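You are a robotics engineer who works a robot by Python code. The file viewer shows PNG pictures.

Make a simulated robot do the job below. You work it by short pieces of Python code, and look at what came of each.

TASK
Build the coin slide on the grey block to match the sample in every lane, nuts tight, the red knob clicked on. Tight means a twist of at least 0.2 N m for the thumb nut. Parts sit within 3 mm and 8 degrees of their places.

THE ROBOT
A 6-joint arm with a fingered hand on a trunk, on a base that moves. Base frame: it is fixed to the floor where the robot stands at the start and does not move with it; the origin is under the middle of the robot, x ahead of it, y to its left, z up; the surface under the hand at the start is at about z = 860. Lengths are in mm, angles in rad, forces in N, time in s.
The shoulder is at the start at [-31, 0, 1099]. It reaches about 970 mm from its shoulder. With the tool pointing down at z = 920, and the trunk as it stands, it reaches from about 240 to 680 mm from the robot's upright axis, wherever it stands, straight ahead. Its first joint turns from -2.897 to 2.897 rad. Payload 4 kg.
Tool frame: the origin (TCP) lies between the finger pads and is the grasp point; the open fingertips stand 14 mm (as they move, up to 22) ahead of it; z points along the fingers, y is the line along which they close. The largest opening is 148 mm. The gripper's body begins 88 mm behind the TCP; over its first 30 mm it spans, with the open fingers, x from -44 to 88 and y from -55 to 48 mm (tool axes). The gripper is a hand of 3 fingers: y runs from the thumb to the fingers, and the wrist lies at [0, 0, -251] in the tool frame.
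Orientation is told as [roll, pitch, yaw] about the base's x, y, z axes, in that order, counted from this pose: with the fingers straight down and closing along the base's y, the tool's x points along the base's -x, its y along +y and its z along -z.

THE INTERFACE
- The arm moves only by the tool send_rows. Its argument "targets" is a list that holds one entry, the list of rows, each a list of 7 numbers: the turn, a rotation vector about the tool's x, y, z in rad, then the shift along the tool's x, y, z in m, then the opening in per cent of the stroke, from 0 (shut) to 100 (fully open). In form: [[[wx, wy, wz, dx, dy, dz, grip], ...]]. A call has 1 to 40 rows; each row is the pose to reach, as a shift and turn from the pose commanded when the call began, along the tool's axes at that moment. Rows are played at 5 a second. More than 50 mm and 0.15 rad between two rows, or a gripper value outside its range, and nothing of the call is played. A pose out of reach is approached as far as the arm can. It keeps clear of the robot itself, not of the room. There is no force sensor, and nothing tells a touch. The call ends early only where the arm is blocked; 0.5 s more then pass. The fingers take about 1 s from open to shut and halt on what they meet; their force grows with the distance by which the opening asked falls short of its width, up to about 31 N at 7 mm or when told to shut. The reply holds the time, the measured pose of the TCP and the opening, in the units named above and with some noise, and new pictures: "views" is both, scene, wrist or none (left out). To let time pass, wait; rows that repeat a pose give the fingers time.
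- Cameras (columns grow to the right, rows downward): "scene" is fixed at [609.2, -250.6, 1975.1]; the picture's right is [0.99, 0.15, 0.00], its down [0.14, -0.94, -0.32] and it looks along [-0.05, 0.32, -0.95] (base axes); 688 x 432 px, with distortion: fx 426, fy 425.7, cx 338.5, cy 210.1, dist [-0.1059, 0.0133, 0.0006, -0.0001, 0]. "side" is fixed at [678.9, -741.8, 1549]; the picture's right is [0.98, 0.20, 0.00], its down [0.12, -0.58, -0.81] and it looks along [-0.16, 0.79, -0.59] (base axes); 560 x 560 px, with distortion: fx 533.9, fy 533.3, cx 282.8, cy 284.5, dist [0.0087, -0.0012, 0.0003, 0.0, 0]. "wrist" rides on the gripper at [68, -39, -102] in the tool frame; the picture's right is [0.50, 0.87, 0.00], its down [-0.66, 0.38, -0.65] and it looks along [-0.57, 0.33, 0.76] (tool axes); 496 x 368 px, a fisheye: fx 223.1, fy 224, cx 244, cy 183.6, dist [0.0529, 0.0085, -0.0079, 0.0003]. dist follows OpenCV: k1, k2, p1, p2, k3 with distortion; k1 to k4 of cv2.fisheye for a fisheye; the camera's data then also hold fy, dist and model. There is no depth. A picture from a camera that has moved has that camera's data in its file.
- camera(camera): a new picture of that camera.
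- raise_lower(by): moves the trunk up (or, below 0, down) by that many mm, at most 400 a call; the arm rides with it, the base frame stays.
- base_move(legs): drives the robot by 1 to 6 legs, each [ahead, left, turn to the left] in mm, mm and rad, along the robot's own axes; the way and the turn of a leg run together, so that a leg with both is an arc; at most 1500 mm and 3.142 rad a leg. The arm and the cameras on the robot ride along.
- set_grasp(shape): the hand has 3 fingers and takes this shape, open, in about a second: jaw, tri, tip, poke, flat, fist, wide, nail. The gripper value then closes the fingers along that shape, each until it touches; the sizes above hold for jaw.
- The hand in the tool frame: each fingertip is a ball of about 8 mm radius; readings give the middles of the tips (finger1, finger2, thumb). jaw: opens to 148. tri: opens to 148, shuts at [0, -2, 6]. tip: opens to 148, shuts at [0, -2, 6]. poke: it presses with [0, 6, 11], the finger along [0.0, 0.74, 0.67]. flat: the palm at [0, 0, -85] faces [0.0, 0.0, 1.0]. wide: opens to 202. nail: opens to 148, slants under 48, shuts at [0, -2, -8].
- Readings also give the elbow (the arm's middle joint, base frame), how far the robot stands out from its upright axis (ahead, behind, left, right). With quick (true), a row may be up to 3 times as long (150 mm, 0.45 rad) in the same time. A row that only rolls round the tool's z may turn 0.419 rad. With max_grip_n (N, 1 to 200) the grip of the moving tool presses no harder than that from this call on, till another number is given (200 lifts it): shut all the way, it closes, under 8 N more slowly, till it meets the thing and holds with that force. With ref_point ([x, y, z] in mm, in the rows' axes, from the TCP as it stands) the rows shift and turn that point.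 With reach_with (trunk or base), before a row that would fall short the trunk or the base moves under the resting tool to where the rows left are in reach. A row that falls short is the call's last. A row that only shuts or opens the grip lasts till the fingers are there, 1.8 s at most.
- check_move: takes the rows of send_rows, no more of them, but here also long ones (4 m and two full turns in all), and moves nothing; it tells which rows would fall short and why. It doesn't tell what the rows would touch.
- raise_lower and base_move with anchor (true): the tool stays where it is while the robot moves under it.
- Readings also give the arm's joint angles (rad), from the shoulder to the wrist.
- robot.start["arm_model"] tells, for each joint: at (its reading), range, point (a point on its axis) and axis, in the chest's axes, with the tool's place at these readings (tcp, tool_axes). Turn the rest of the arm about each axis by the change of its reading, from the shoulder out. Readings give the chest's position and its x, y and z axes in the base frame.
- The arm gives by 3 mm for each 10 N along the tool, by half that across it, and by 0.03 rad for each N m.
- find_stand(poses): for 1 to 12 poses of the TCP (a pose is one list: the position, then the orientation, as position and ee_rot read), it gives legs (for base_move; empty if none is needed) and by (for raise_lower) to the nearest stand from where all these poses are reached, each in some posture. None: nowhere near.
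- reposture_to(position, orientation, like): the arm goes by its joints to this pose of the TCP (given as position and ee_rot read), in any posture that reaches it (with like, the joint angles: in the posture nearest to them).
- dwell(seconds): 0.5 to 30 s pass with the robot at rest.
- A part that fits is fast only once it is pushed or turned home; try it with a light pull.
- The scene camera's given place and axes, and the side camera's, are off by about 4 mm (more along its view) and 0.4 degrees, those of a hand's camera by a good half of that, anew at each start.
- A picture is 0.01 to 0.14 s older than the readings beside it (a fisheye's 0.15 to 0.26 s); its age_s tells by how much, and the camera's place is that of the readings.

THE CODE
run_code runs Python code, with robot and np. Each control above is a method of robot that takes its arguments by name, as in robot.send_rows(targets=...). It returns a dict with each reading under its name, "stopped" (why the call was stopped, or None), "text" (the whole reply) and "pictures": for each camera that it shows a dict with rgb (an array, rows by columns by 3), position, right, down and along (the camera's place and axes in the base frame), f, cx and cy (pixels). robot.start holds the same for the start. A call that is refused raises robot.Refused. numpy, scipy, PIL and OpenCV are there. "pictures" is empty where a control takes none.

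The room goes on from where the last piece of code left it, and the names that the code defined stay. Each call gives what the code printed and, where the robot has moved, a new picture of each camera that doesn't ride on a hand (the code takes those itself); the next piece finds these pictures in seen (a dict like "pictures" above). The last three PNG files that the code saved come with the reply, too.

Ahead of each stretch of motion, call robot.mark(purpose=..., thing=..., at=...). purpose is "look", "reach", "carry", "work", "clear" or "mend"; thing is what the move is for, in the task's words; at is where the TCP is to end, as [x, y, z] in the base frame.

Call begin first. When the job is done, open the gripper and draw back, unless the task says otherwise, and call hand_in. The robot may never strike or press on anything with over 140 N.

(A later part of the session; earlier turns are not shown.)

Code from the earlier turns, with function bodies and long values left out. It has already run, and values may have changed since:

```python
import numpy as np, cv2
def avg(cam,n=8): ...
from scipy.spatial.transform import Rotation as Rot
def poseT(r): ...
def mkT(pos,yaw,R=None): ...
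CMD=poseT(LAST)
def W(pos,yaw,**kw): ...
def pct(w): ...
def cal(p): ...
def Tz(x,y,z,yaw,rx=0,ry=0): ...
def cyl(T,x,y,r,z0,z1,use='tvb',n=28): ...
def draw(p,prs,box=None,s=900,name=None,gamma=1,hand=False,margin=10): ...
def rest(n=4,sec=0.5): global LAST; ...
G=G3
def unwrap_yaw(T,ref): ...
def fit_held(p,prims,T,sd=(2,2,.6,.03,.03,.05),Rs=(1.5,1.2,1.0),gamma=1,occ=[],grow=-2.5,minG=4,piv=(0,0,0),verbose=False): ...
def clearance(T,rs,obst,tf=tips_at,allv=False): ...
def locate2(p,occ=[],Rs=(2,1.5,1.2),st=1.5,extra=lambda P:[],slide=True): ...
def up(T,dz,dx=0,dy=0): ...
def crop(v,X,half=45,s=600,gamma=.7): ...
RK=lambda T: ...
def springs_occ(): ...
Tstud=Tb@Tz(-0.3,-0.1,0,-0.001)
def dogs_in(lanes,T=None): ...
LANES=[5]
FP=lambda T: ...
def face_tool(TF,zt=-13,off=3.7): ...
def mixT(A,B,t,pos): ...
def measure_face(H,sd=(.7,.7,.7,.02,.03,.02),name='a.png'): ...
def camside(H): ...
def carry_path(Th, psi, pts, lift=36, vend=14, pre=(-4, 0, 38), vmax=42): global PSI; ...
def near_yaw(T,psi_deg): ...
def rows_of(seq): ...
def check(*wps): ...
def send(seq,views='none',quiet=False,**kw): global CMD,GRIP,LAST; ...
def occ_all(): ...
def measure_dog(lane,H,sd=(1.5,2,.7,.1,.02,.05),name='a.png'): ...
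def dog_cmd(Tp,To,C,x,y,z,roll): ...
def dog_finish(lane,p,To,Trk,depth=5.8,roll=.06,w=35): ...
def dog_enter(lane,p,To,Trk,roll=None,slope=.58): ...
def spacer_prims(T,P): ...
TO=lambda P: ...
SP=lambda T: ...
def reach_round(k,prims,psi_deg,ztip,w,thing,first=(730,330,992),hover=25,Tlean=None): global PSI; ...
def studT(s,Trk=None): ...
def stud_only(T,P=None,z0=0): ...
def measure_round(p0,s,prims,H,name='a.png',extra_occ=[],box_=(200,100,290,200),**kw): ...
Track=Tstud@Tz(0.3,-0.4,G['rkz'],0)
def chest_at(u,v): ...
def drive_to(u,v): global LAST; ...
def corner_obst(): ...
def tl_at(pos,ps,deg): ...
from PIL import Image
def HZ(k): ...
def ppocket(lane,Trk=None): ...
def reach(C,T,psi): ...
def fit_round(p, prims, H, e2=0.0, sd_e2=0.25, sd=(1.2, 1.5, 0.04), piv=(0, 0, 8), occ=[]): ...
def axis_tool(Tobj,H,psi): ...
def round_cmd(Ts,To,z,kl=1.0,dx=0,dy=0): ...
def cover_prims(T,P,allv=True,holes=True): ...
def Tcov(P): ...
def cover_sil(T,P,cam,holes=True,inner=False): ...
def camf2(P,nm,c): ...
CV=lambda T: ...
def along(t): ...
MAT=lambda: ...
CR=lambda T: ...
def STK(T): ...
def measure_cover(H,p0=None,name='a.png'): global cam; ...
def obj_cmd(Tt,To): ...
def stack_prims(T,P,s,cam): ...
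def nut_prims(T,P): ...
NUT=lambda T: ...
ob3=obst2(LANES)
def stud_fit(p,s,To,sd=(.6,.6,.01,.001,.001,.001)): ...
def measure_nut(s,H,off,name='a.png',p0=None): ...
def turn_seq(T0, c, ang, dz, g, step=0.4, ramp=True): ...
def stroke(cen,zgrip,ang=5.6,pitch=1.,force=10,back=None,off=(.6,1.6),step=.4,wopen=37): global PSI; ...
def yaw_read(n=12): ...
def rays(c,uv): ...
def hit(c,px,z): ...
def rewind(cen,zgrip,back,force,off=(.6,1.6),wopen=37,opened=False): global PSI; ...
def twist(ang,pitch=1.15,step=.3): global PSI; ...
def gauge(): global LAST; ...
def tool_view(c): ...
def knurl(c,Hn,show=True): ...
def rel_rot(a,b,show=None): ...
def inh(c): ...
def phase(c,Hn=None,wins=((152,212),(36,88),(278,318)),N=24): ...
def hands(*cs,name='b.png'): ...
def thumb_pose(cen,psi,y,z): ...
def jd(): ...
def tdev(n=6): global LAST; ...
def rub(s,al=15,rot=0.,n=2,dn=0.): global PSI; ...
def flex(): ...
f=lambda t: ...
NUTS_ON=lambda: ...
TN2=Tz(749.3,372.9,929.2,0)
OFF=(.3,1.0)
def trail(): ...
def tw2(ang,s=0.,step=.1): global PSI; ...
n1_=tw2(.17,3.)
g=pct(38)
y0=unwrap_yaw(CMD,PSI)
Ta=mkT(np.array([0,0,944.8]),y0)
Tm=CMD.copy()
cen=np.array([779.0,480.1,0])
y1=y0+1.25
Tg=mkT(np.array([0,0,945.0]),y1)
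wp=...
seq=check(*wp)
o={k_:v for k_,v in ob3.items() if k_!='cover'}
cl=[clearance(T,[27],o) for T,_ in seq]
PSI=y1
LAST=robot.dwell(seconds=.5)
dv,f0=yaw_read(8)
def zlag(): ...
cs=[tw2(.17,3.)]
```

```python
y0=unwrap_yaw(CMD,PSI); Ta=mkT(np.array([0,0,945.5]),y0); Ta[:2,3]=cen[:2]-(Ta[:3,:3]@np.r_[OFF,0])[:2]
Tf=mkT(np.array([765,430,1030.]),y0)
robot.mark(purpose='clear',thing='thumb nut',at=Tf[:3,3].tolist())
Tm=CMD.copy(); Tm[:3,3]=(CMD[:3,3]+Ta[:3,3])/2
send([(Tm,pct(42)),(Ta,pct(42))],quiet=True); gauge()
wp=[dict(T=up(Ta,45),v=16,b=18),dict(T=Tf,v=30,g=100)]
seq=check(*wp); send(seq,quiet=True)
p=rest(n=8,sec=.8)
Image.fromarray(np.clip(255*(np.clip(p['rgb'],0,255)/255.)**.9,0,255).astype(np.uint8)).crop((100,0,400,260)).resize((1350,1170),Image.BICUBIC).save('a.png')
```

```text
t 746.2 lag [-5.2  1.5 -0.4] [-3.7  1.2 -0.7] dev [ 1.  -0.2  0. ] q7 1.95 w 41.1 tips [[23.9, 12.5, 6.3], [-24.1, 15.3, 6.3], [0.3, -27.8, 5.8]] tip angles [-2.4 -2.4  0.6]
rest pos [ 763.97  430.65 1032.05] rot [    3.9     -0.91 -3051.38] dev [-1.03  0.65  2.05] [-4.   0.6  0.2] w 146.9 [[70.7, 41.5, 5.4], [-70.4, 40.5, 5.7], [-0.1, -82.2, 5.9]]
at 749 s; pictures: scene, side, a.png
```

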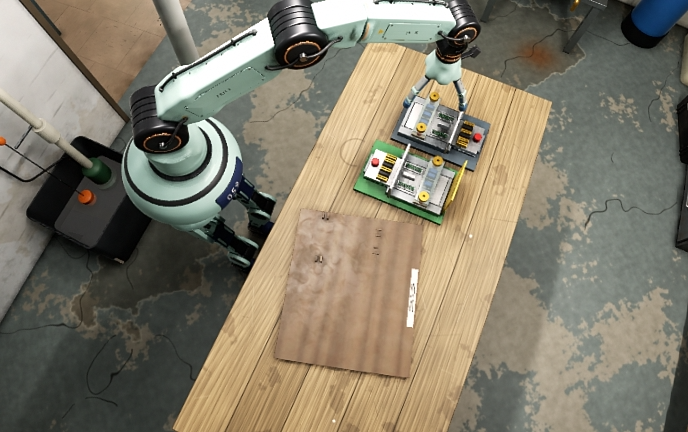

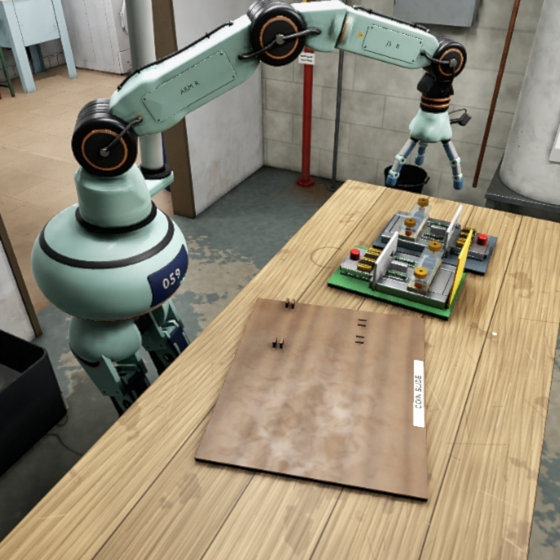

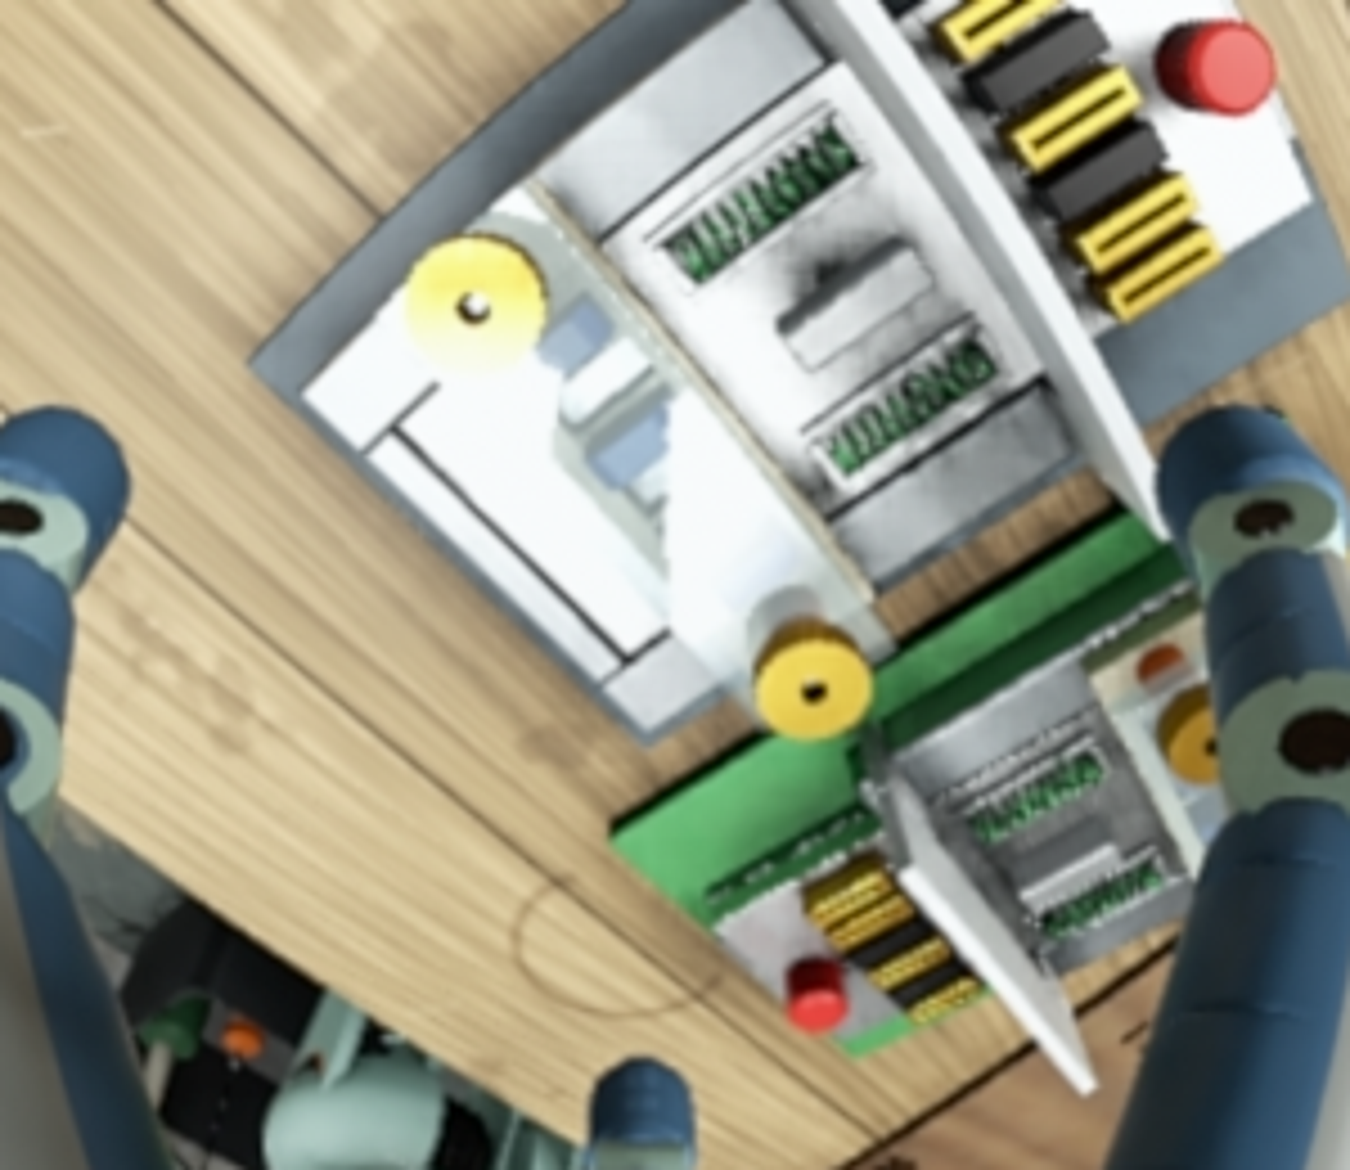

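```python
oc=[dict(q,use='') for q in dogs_in(LANES) if q['k']=='box']+[cyl(Tstud,0,56*s,8,11.3,28,'') for s in(1,-1)]+[dict(NUT(Tstud@Tz(0,56*s,35.5,0))[0],use='') for s in(1,-1)]
pf,u=locate2(p,oc+springs_occ(),extra=lambda P:RK(Track))
M=[]
for s in(1,-1):
    T0n=Tstud@Tz(.5,56*s,35.6,0); Tn=fit_held(pf,NUT,T0n,sd=(.4,.4,2,.001,.001,.001),gamma=1,grow=0,minG=3); print('nut',s,(np.linalg.inv(Tstud)@Tn)[:3,3]); M+=NUT(Tn)
M+=cover_prims(Tstud@Tz(0,0,28,0),G,holes=False)+RK(Track)+dogs_in(LANES)
draw(cal(pf),M,(150,0,400,200),1400,'a.png',gamma=1.2)
s=avg('side',12); sc=avg('scene',12)
crop(s,[775,325,915],95,1100,1.).save('b.png'); crop(sc,[775,325,915],78,1100,1.).save('c.png')
```

```text
view shift [ 1.9   0.34  0.89  2.45  1.67 -1.26] slide 62.84 0.49 0.0036
nut 1 [ 0.66 55.94 34.95]
nut -1 [  1.13 -56.27  36.97]
at 749 s; pictures: a.png, b.png, c.png
```

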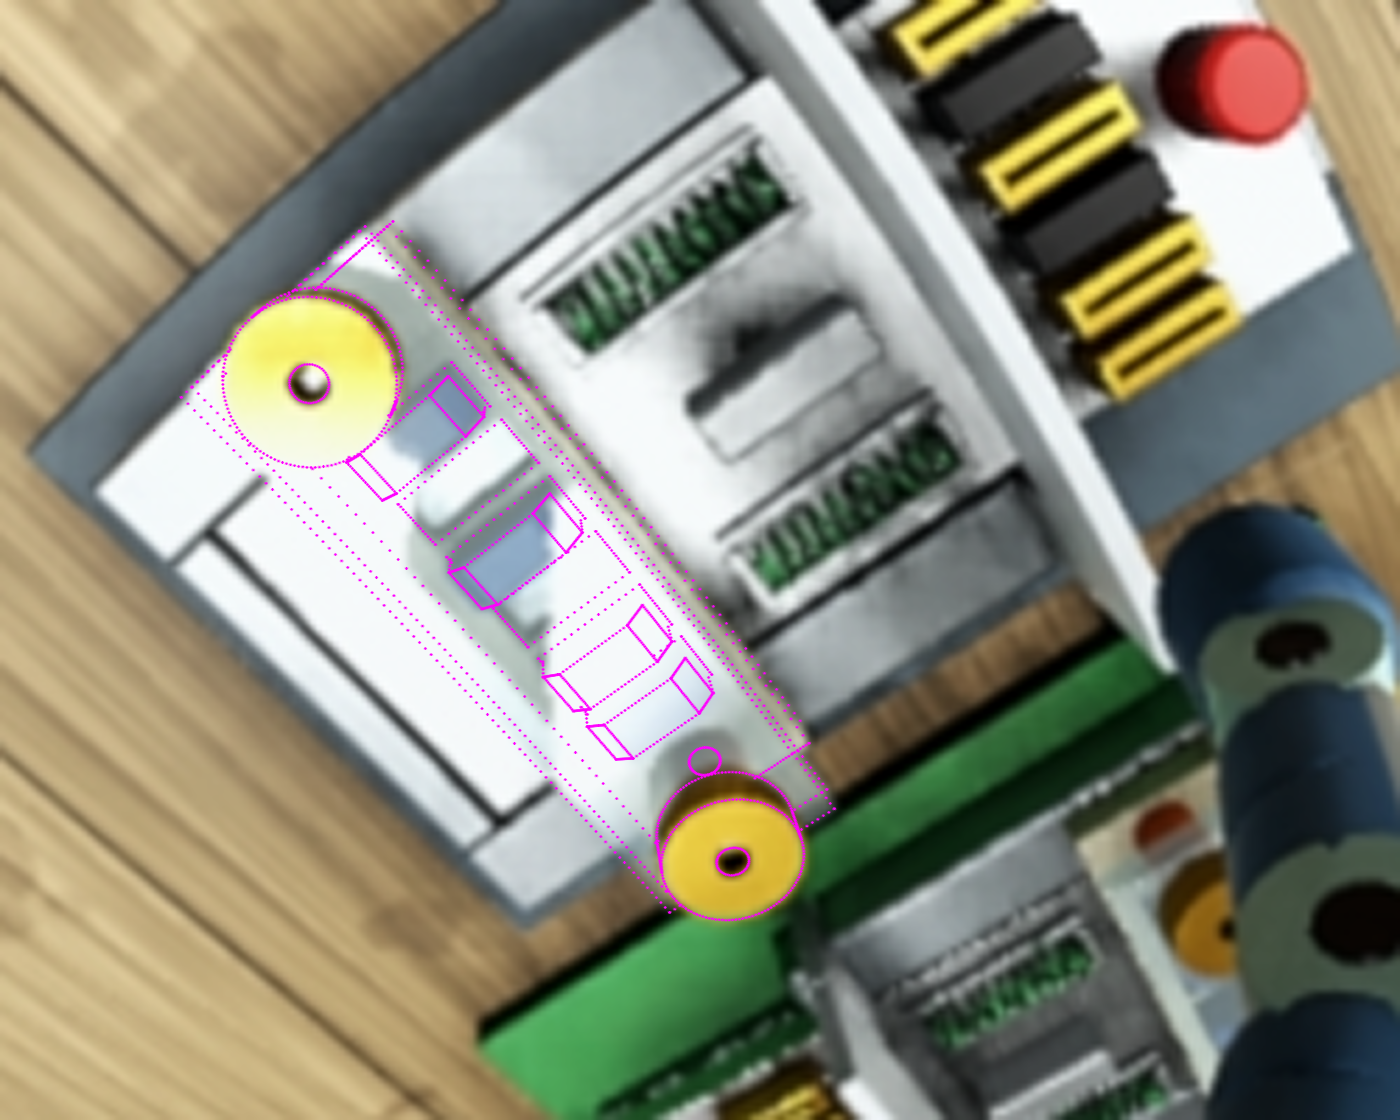

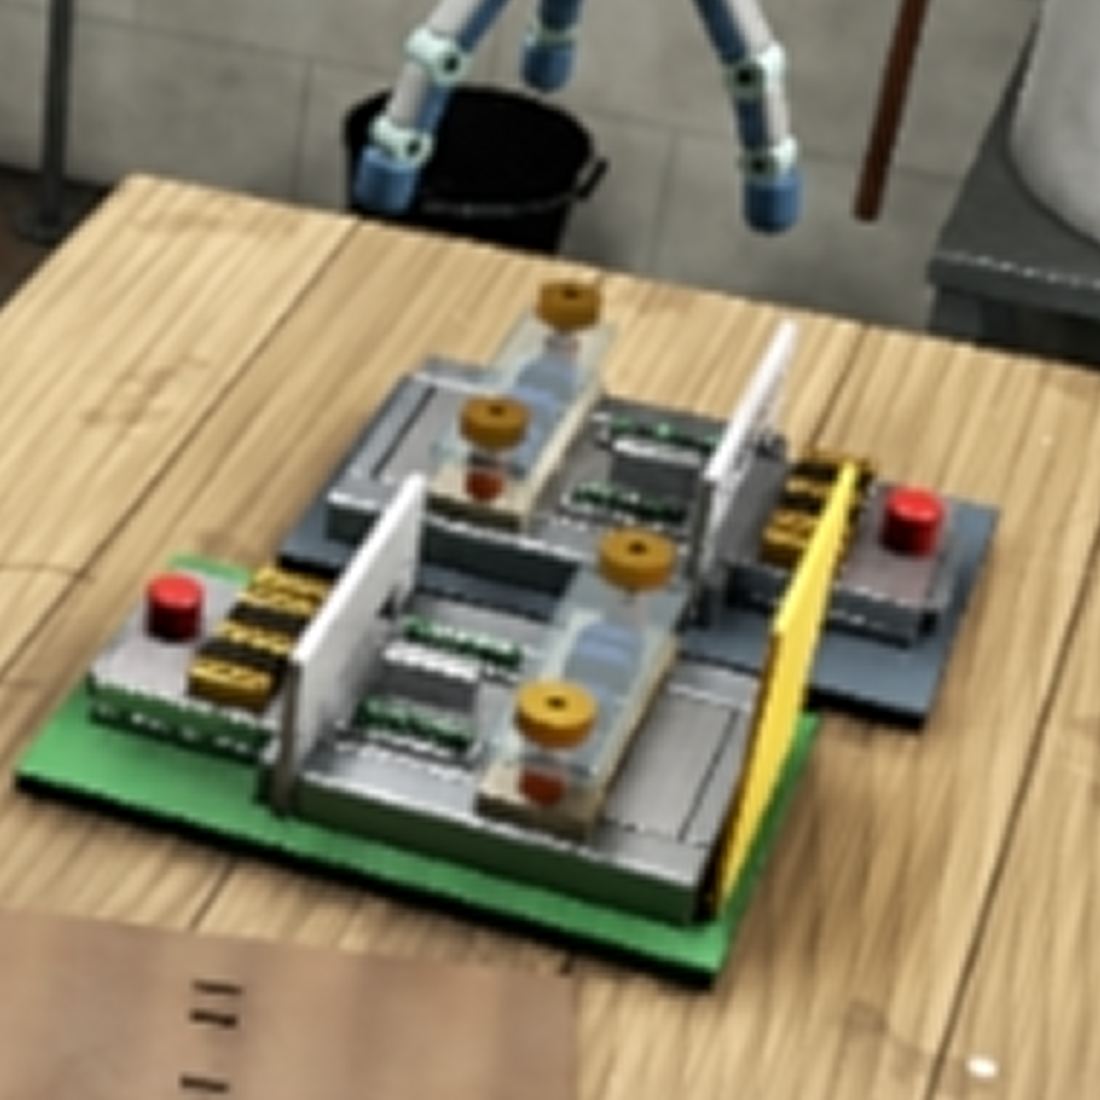

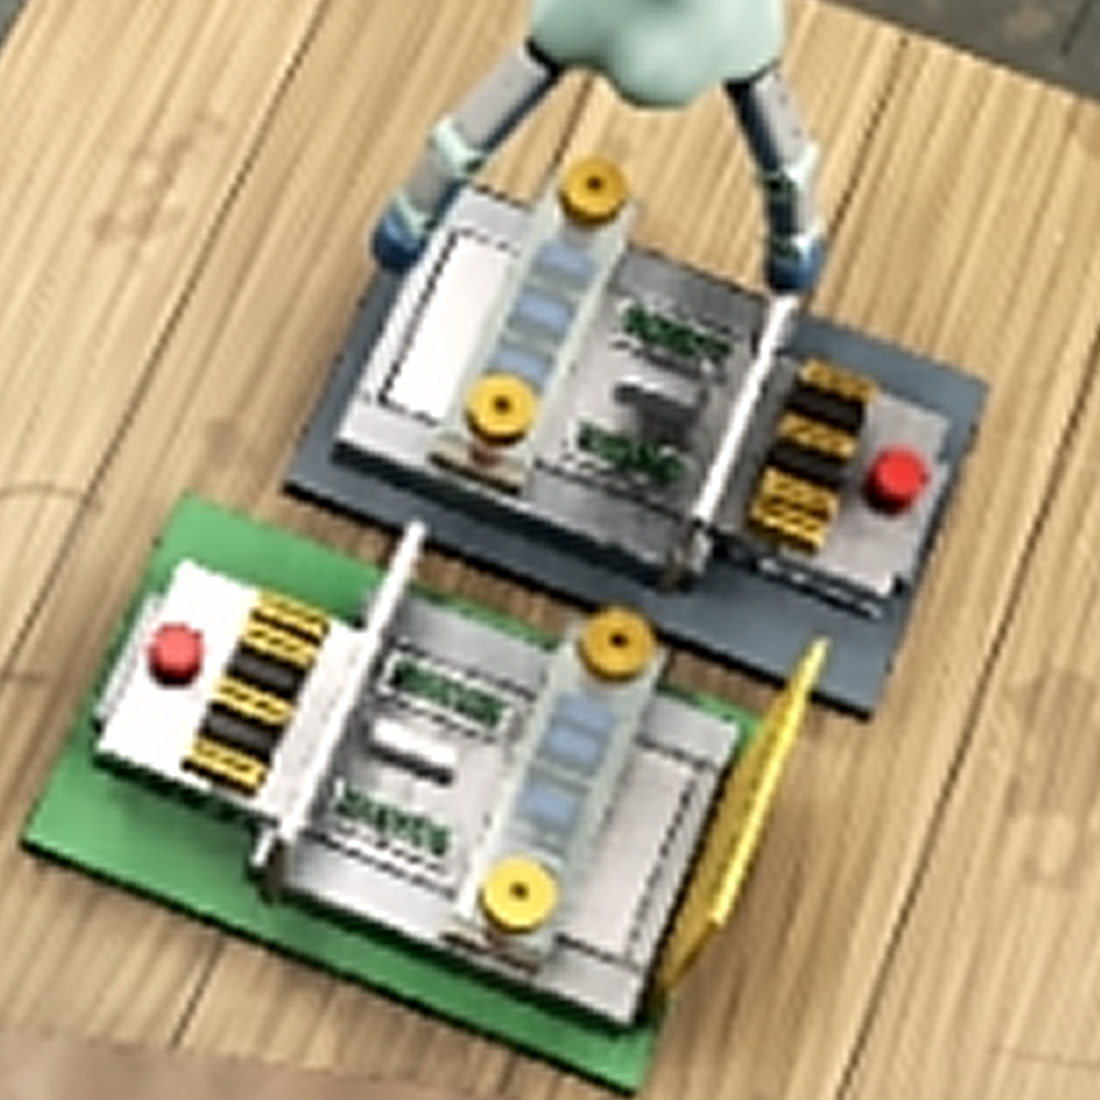

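```python
Te=CMD.copy(); Te[:3,3]=[590,380,1090]
wp=[dict(T=up(CMD,32,-30,-8),v=30,b=25),dict(T=Te,v=42)]
seq=check(*wp); robot.mark(purpose='clear',thing='coin slide',at=Te[:3,3].tolist()); send(seq)
sc=avg('scene',8); crop(sc,[775,325,915],78,1000,1.).save('c.png')
```

```text
t 750.7 pos [592.3, 379.8, 1090.7] dev [ 2.3 -0.2  0.7] w 146.9 tips [[70.7, 41.5, 5.4], [-70.4, 40.5, 5.7], [-0.1, -82.2, 5.9]]
at 751 s; pictures: scene, side, c.png
```

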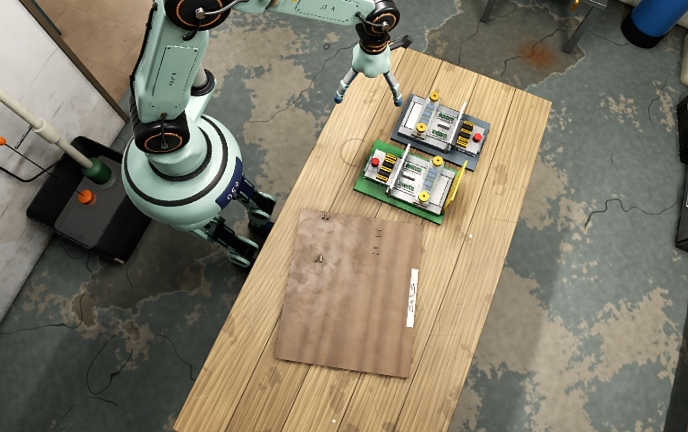

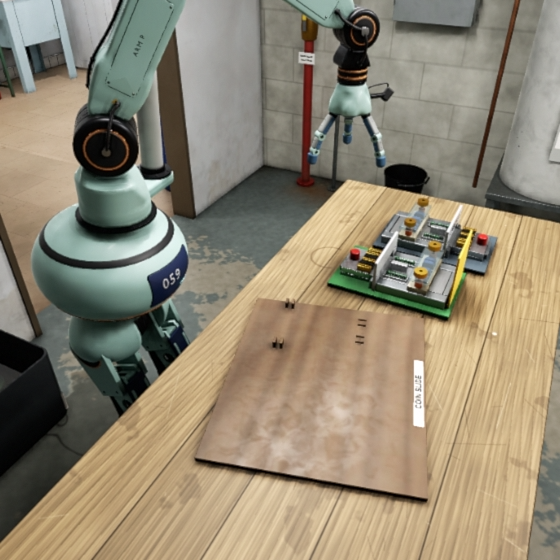

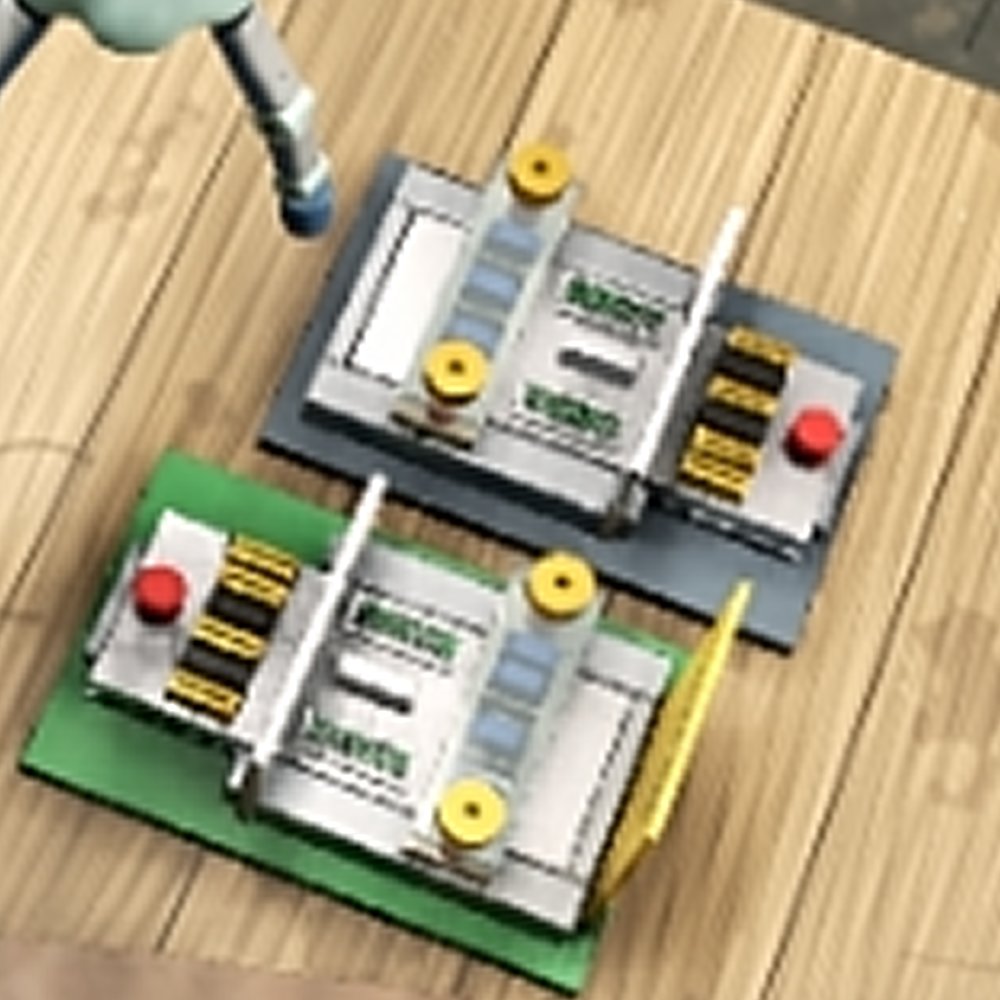

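Request:
hand_in()

```text
Handed in.
```

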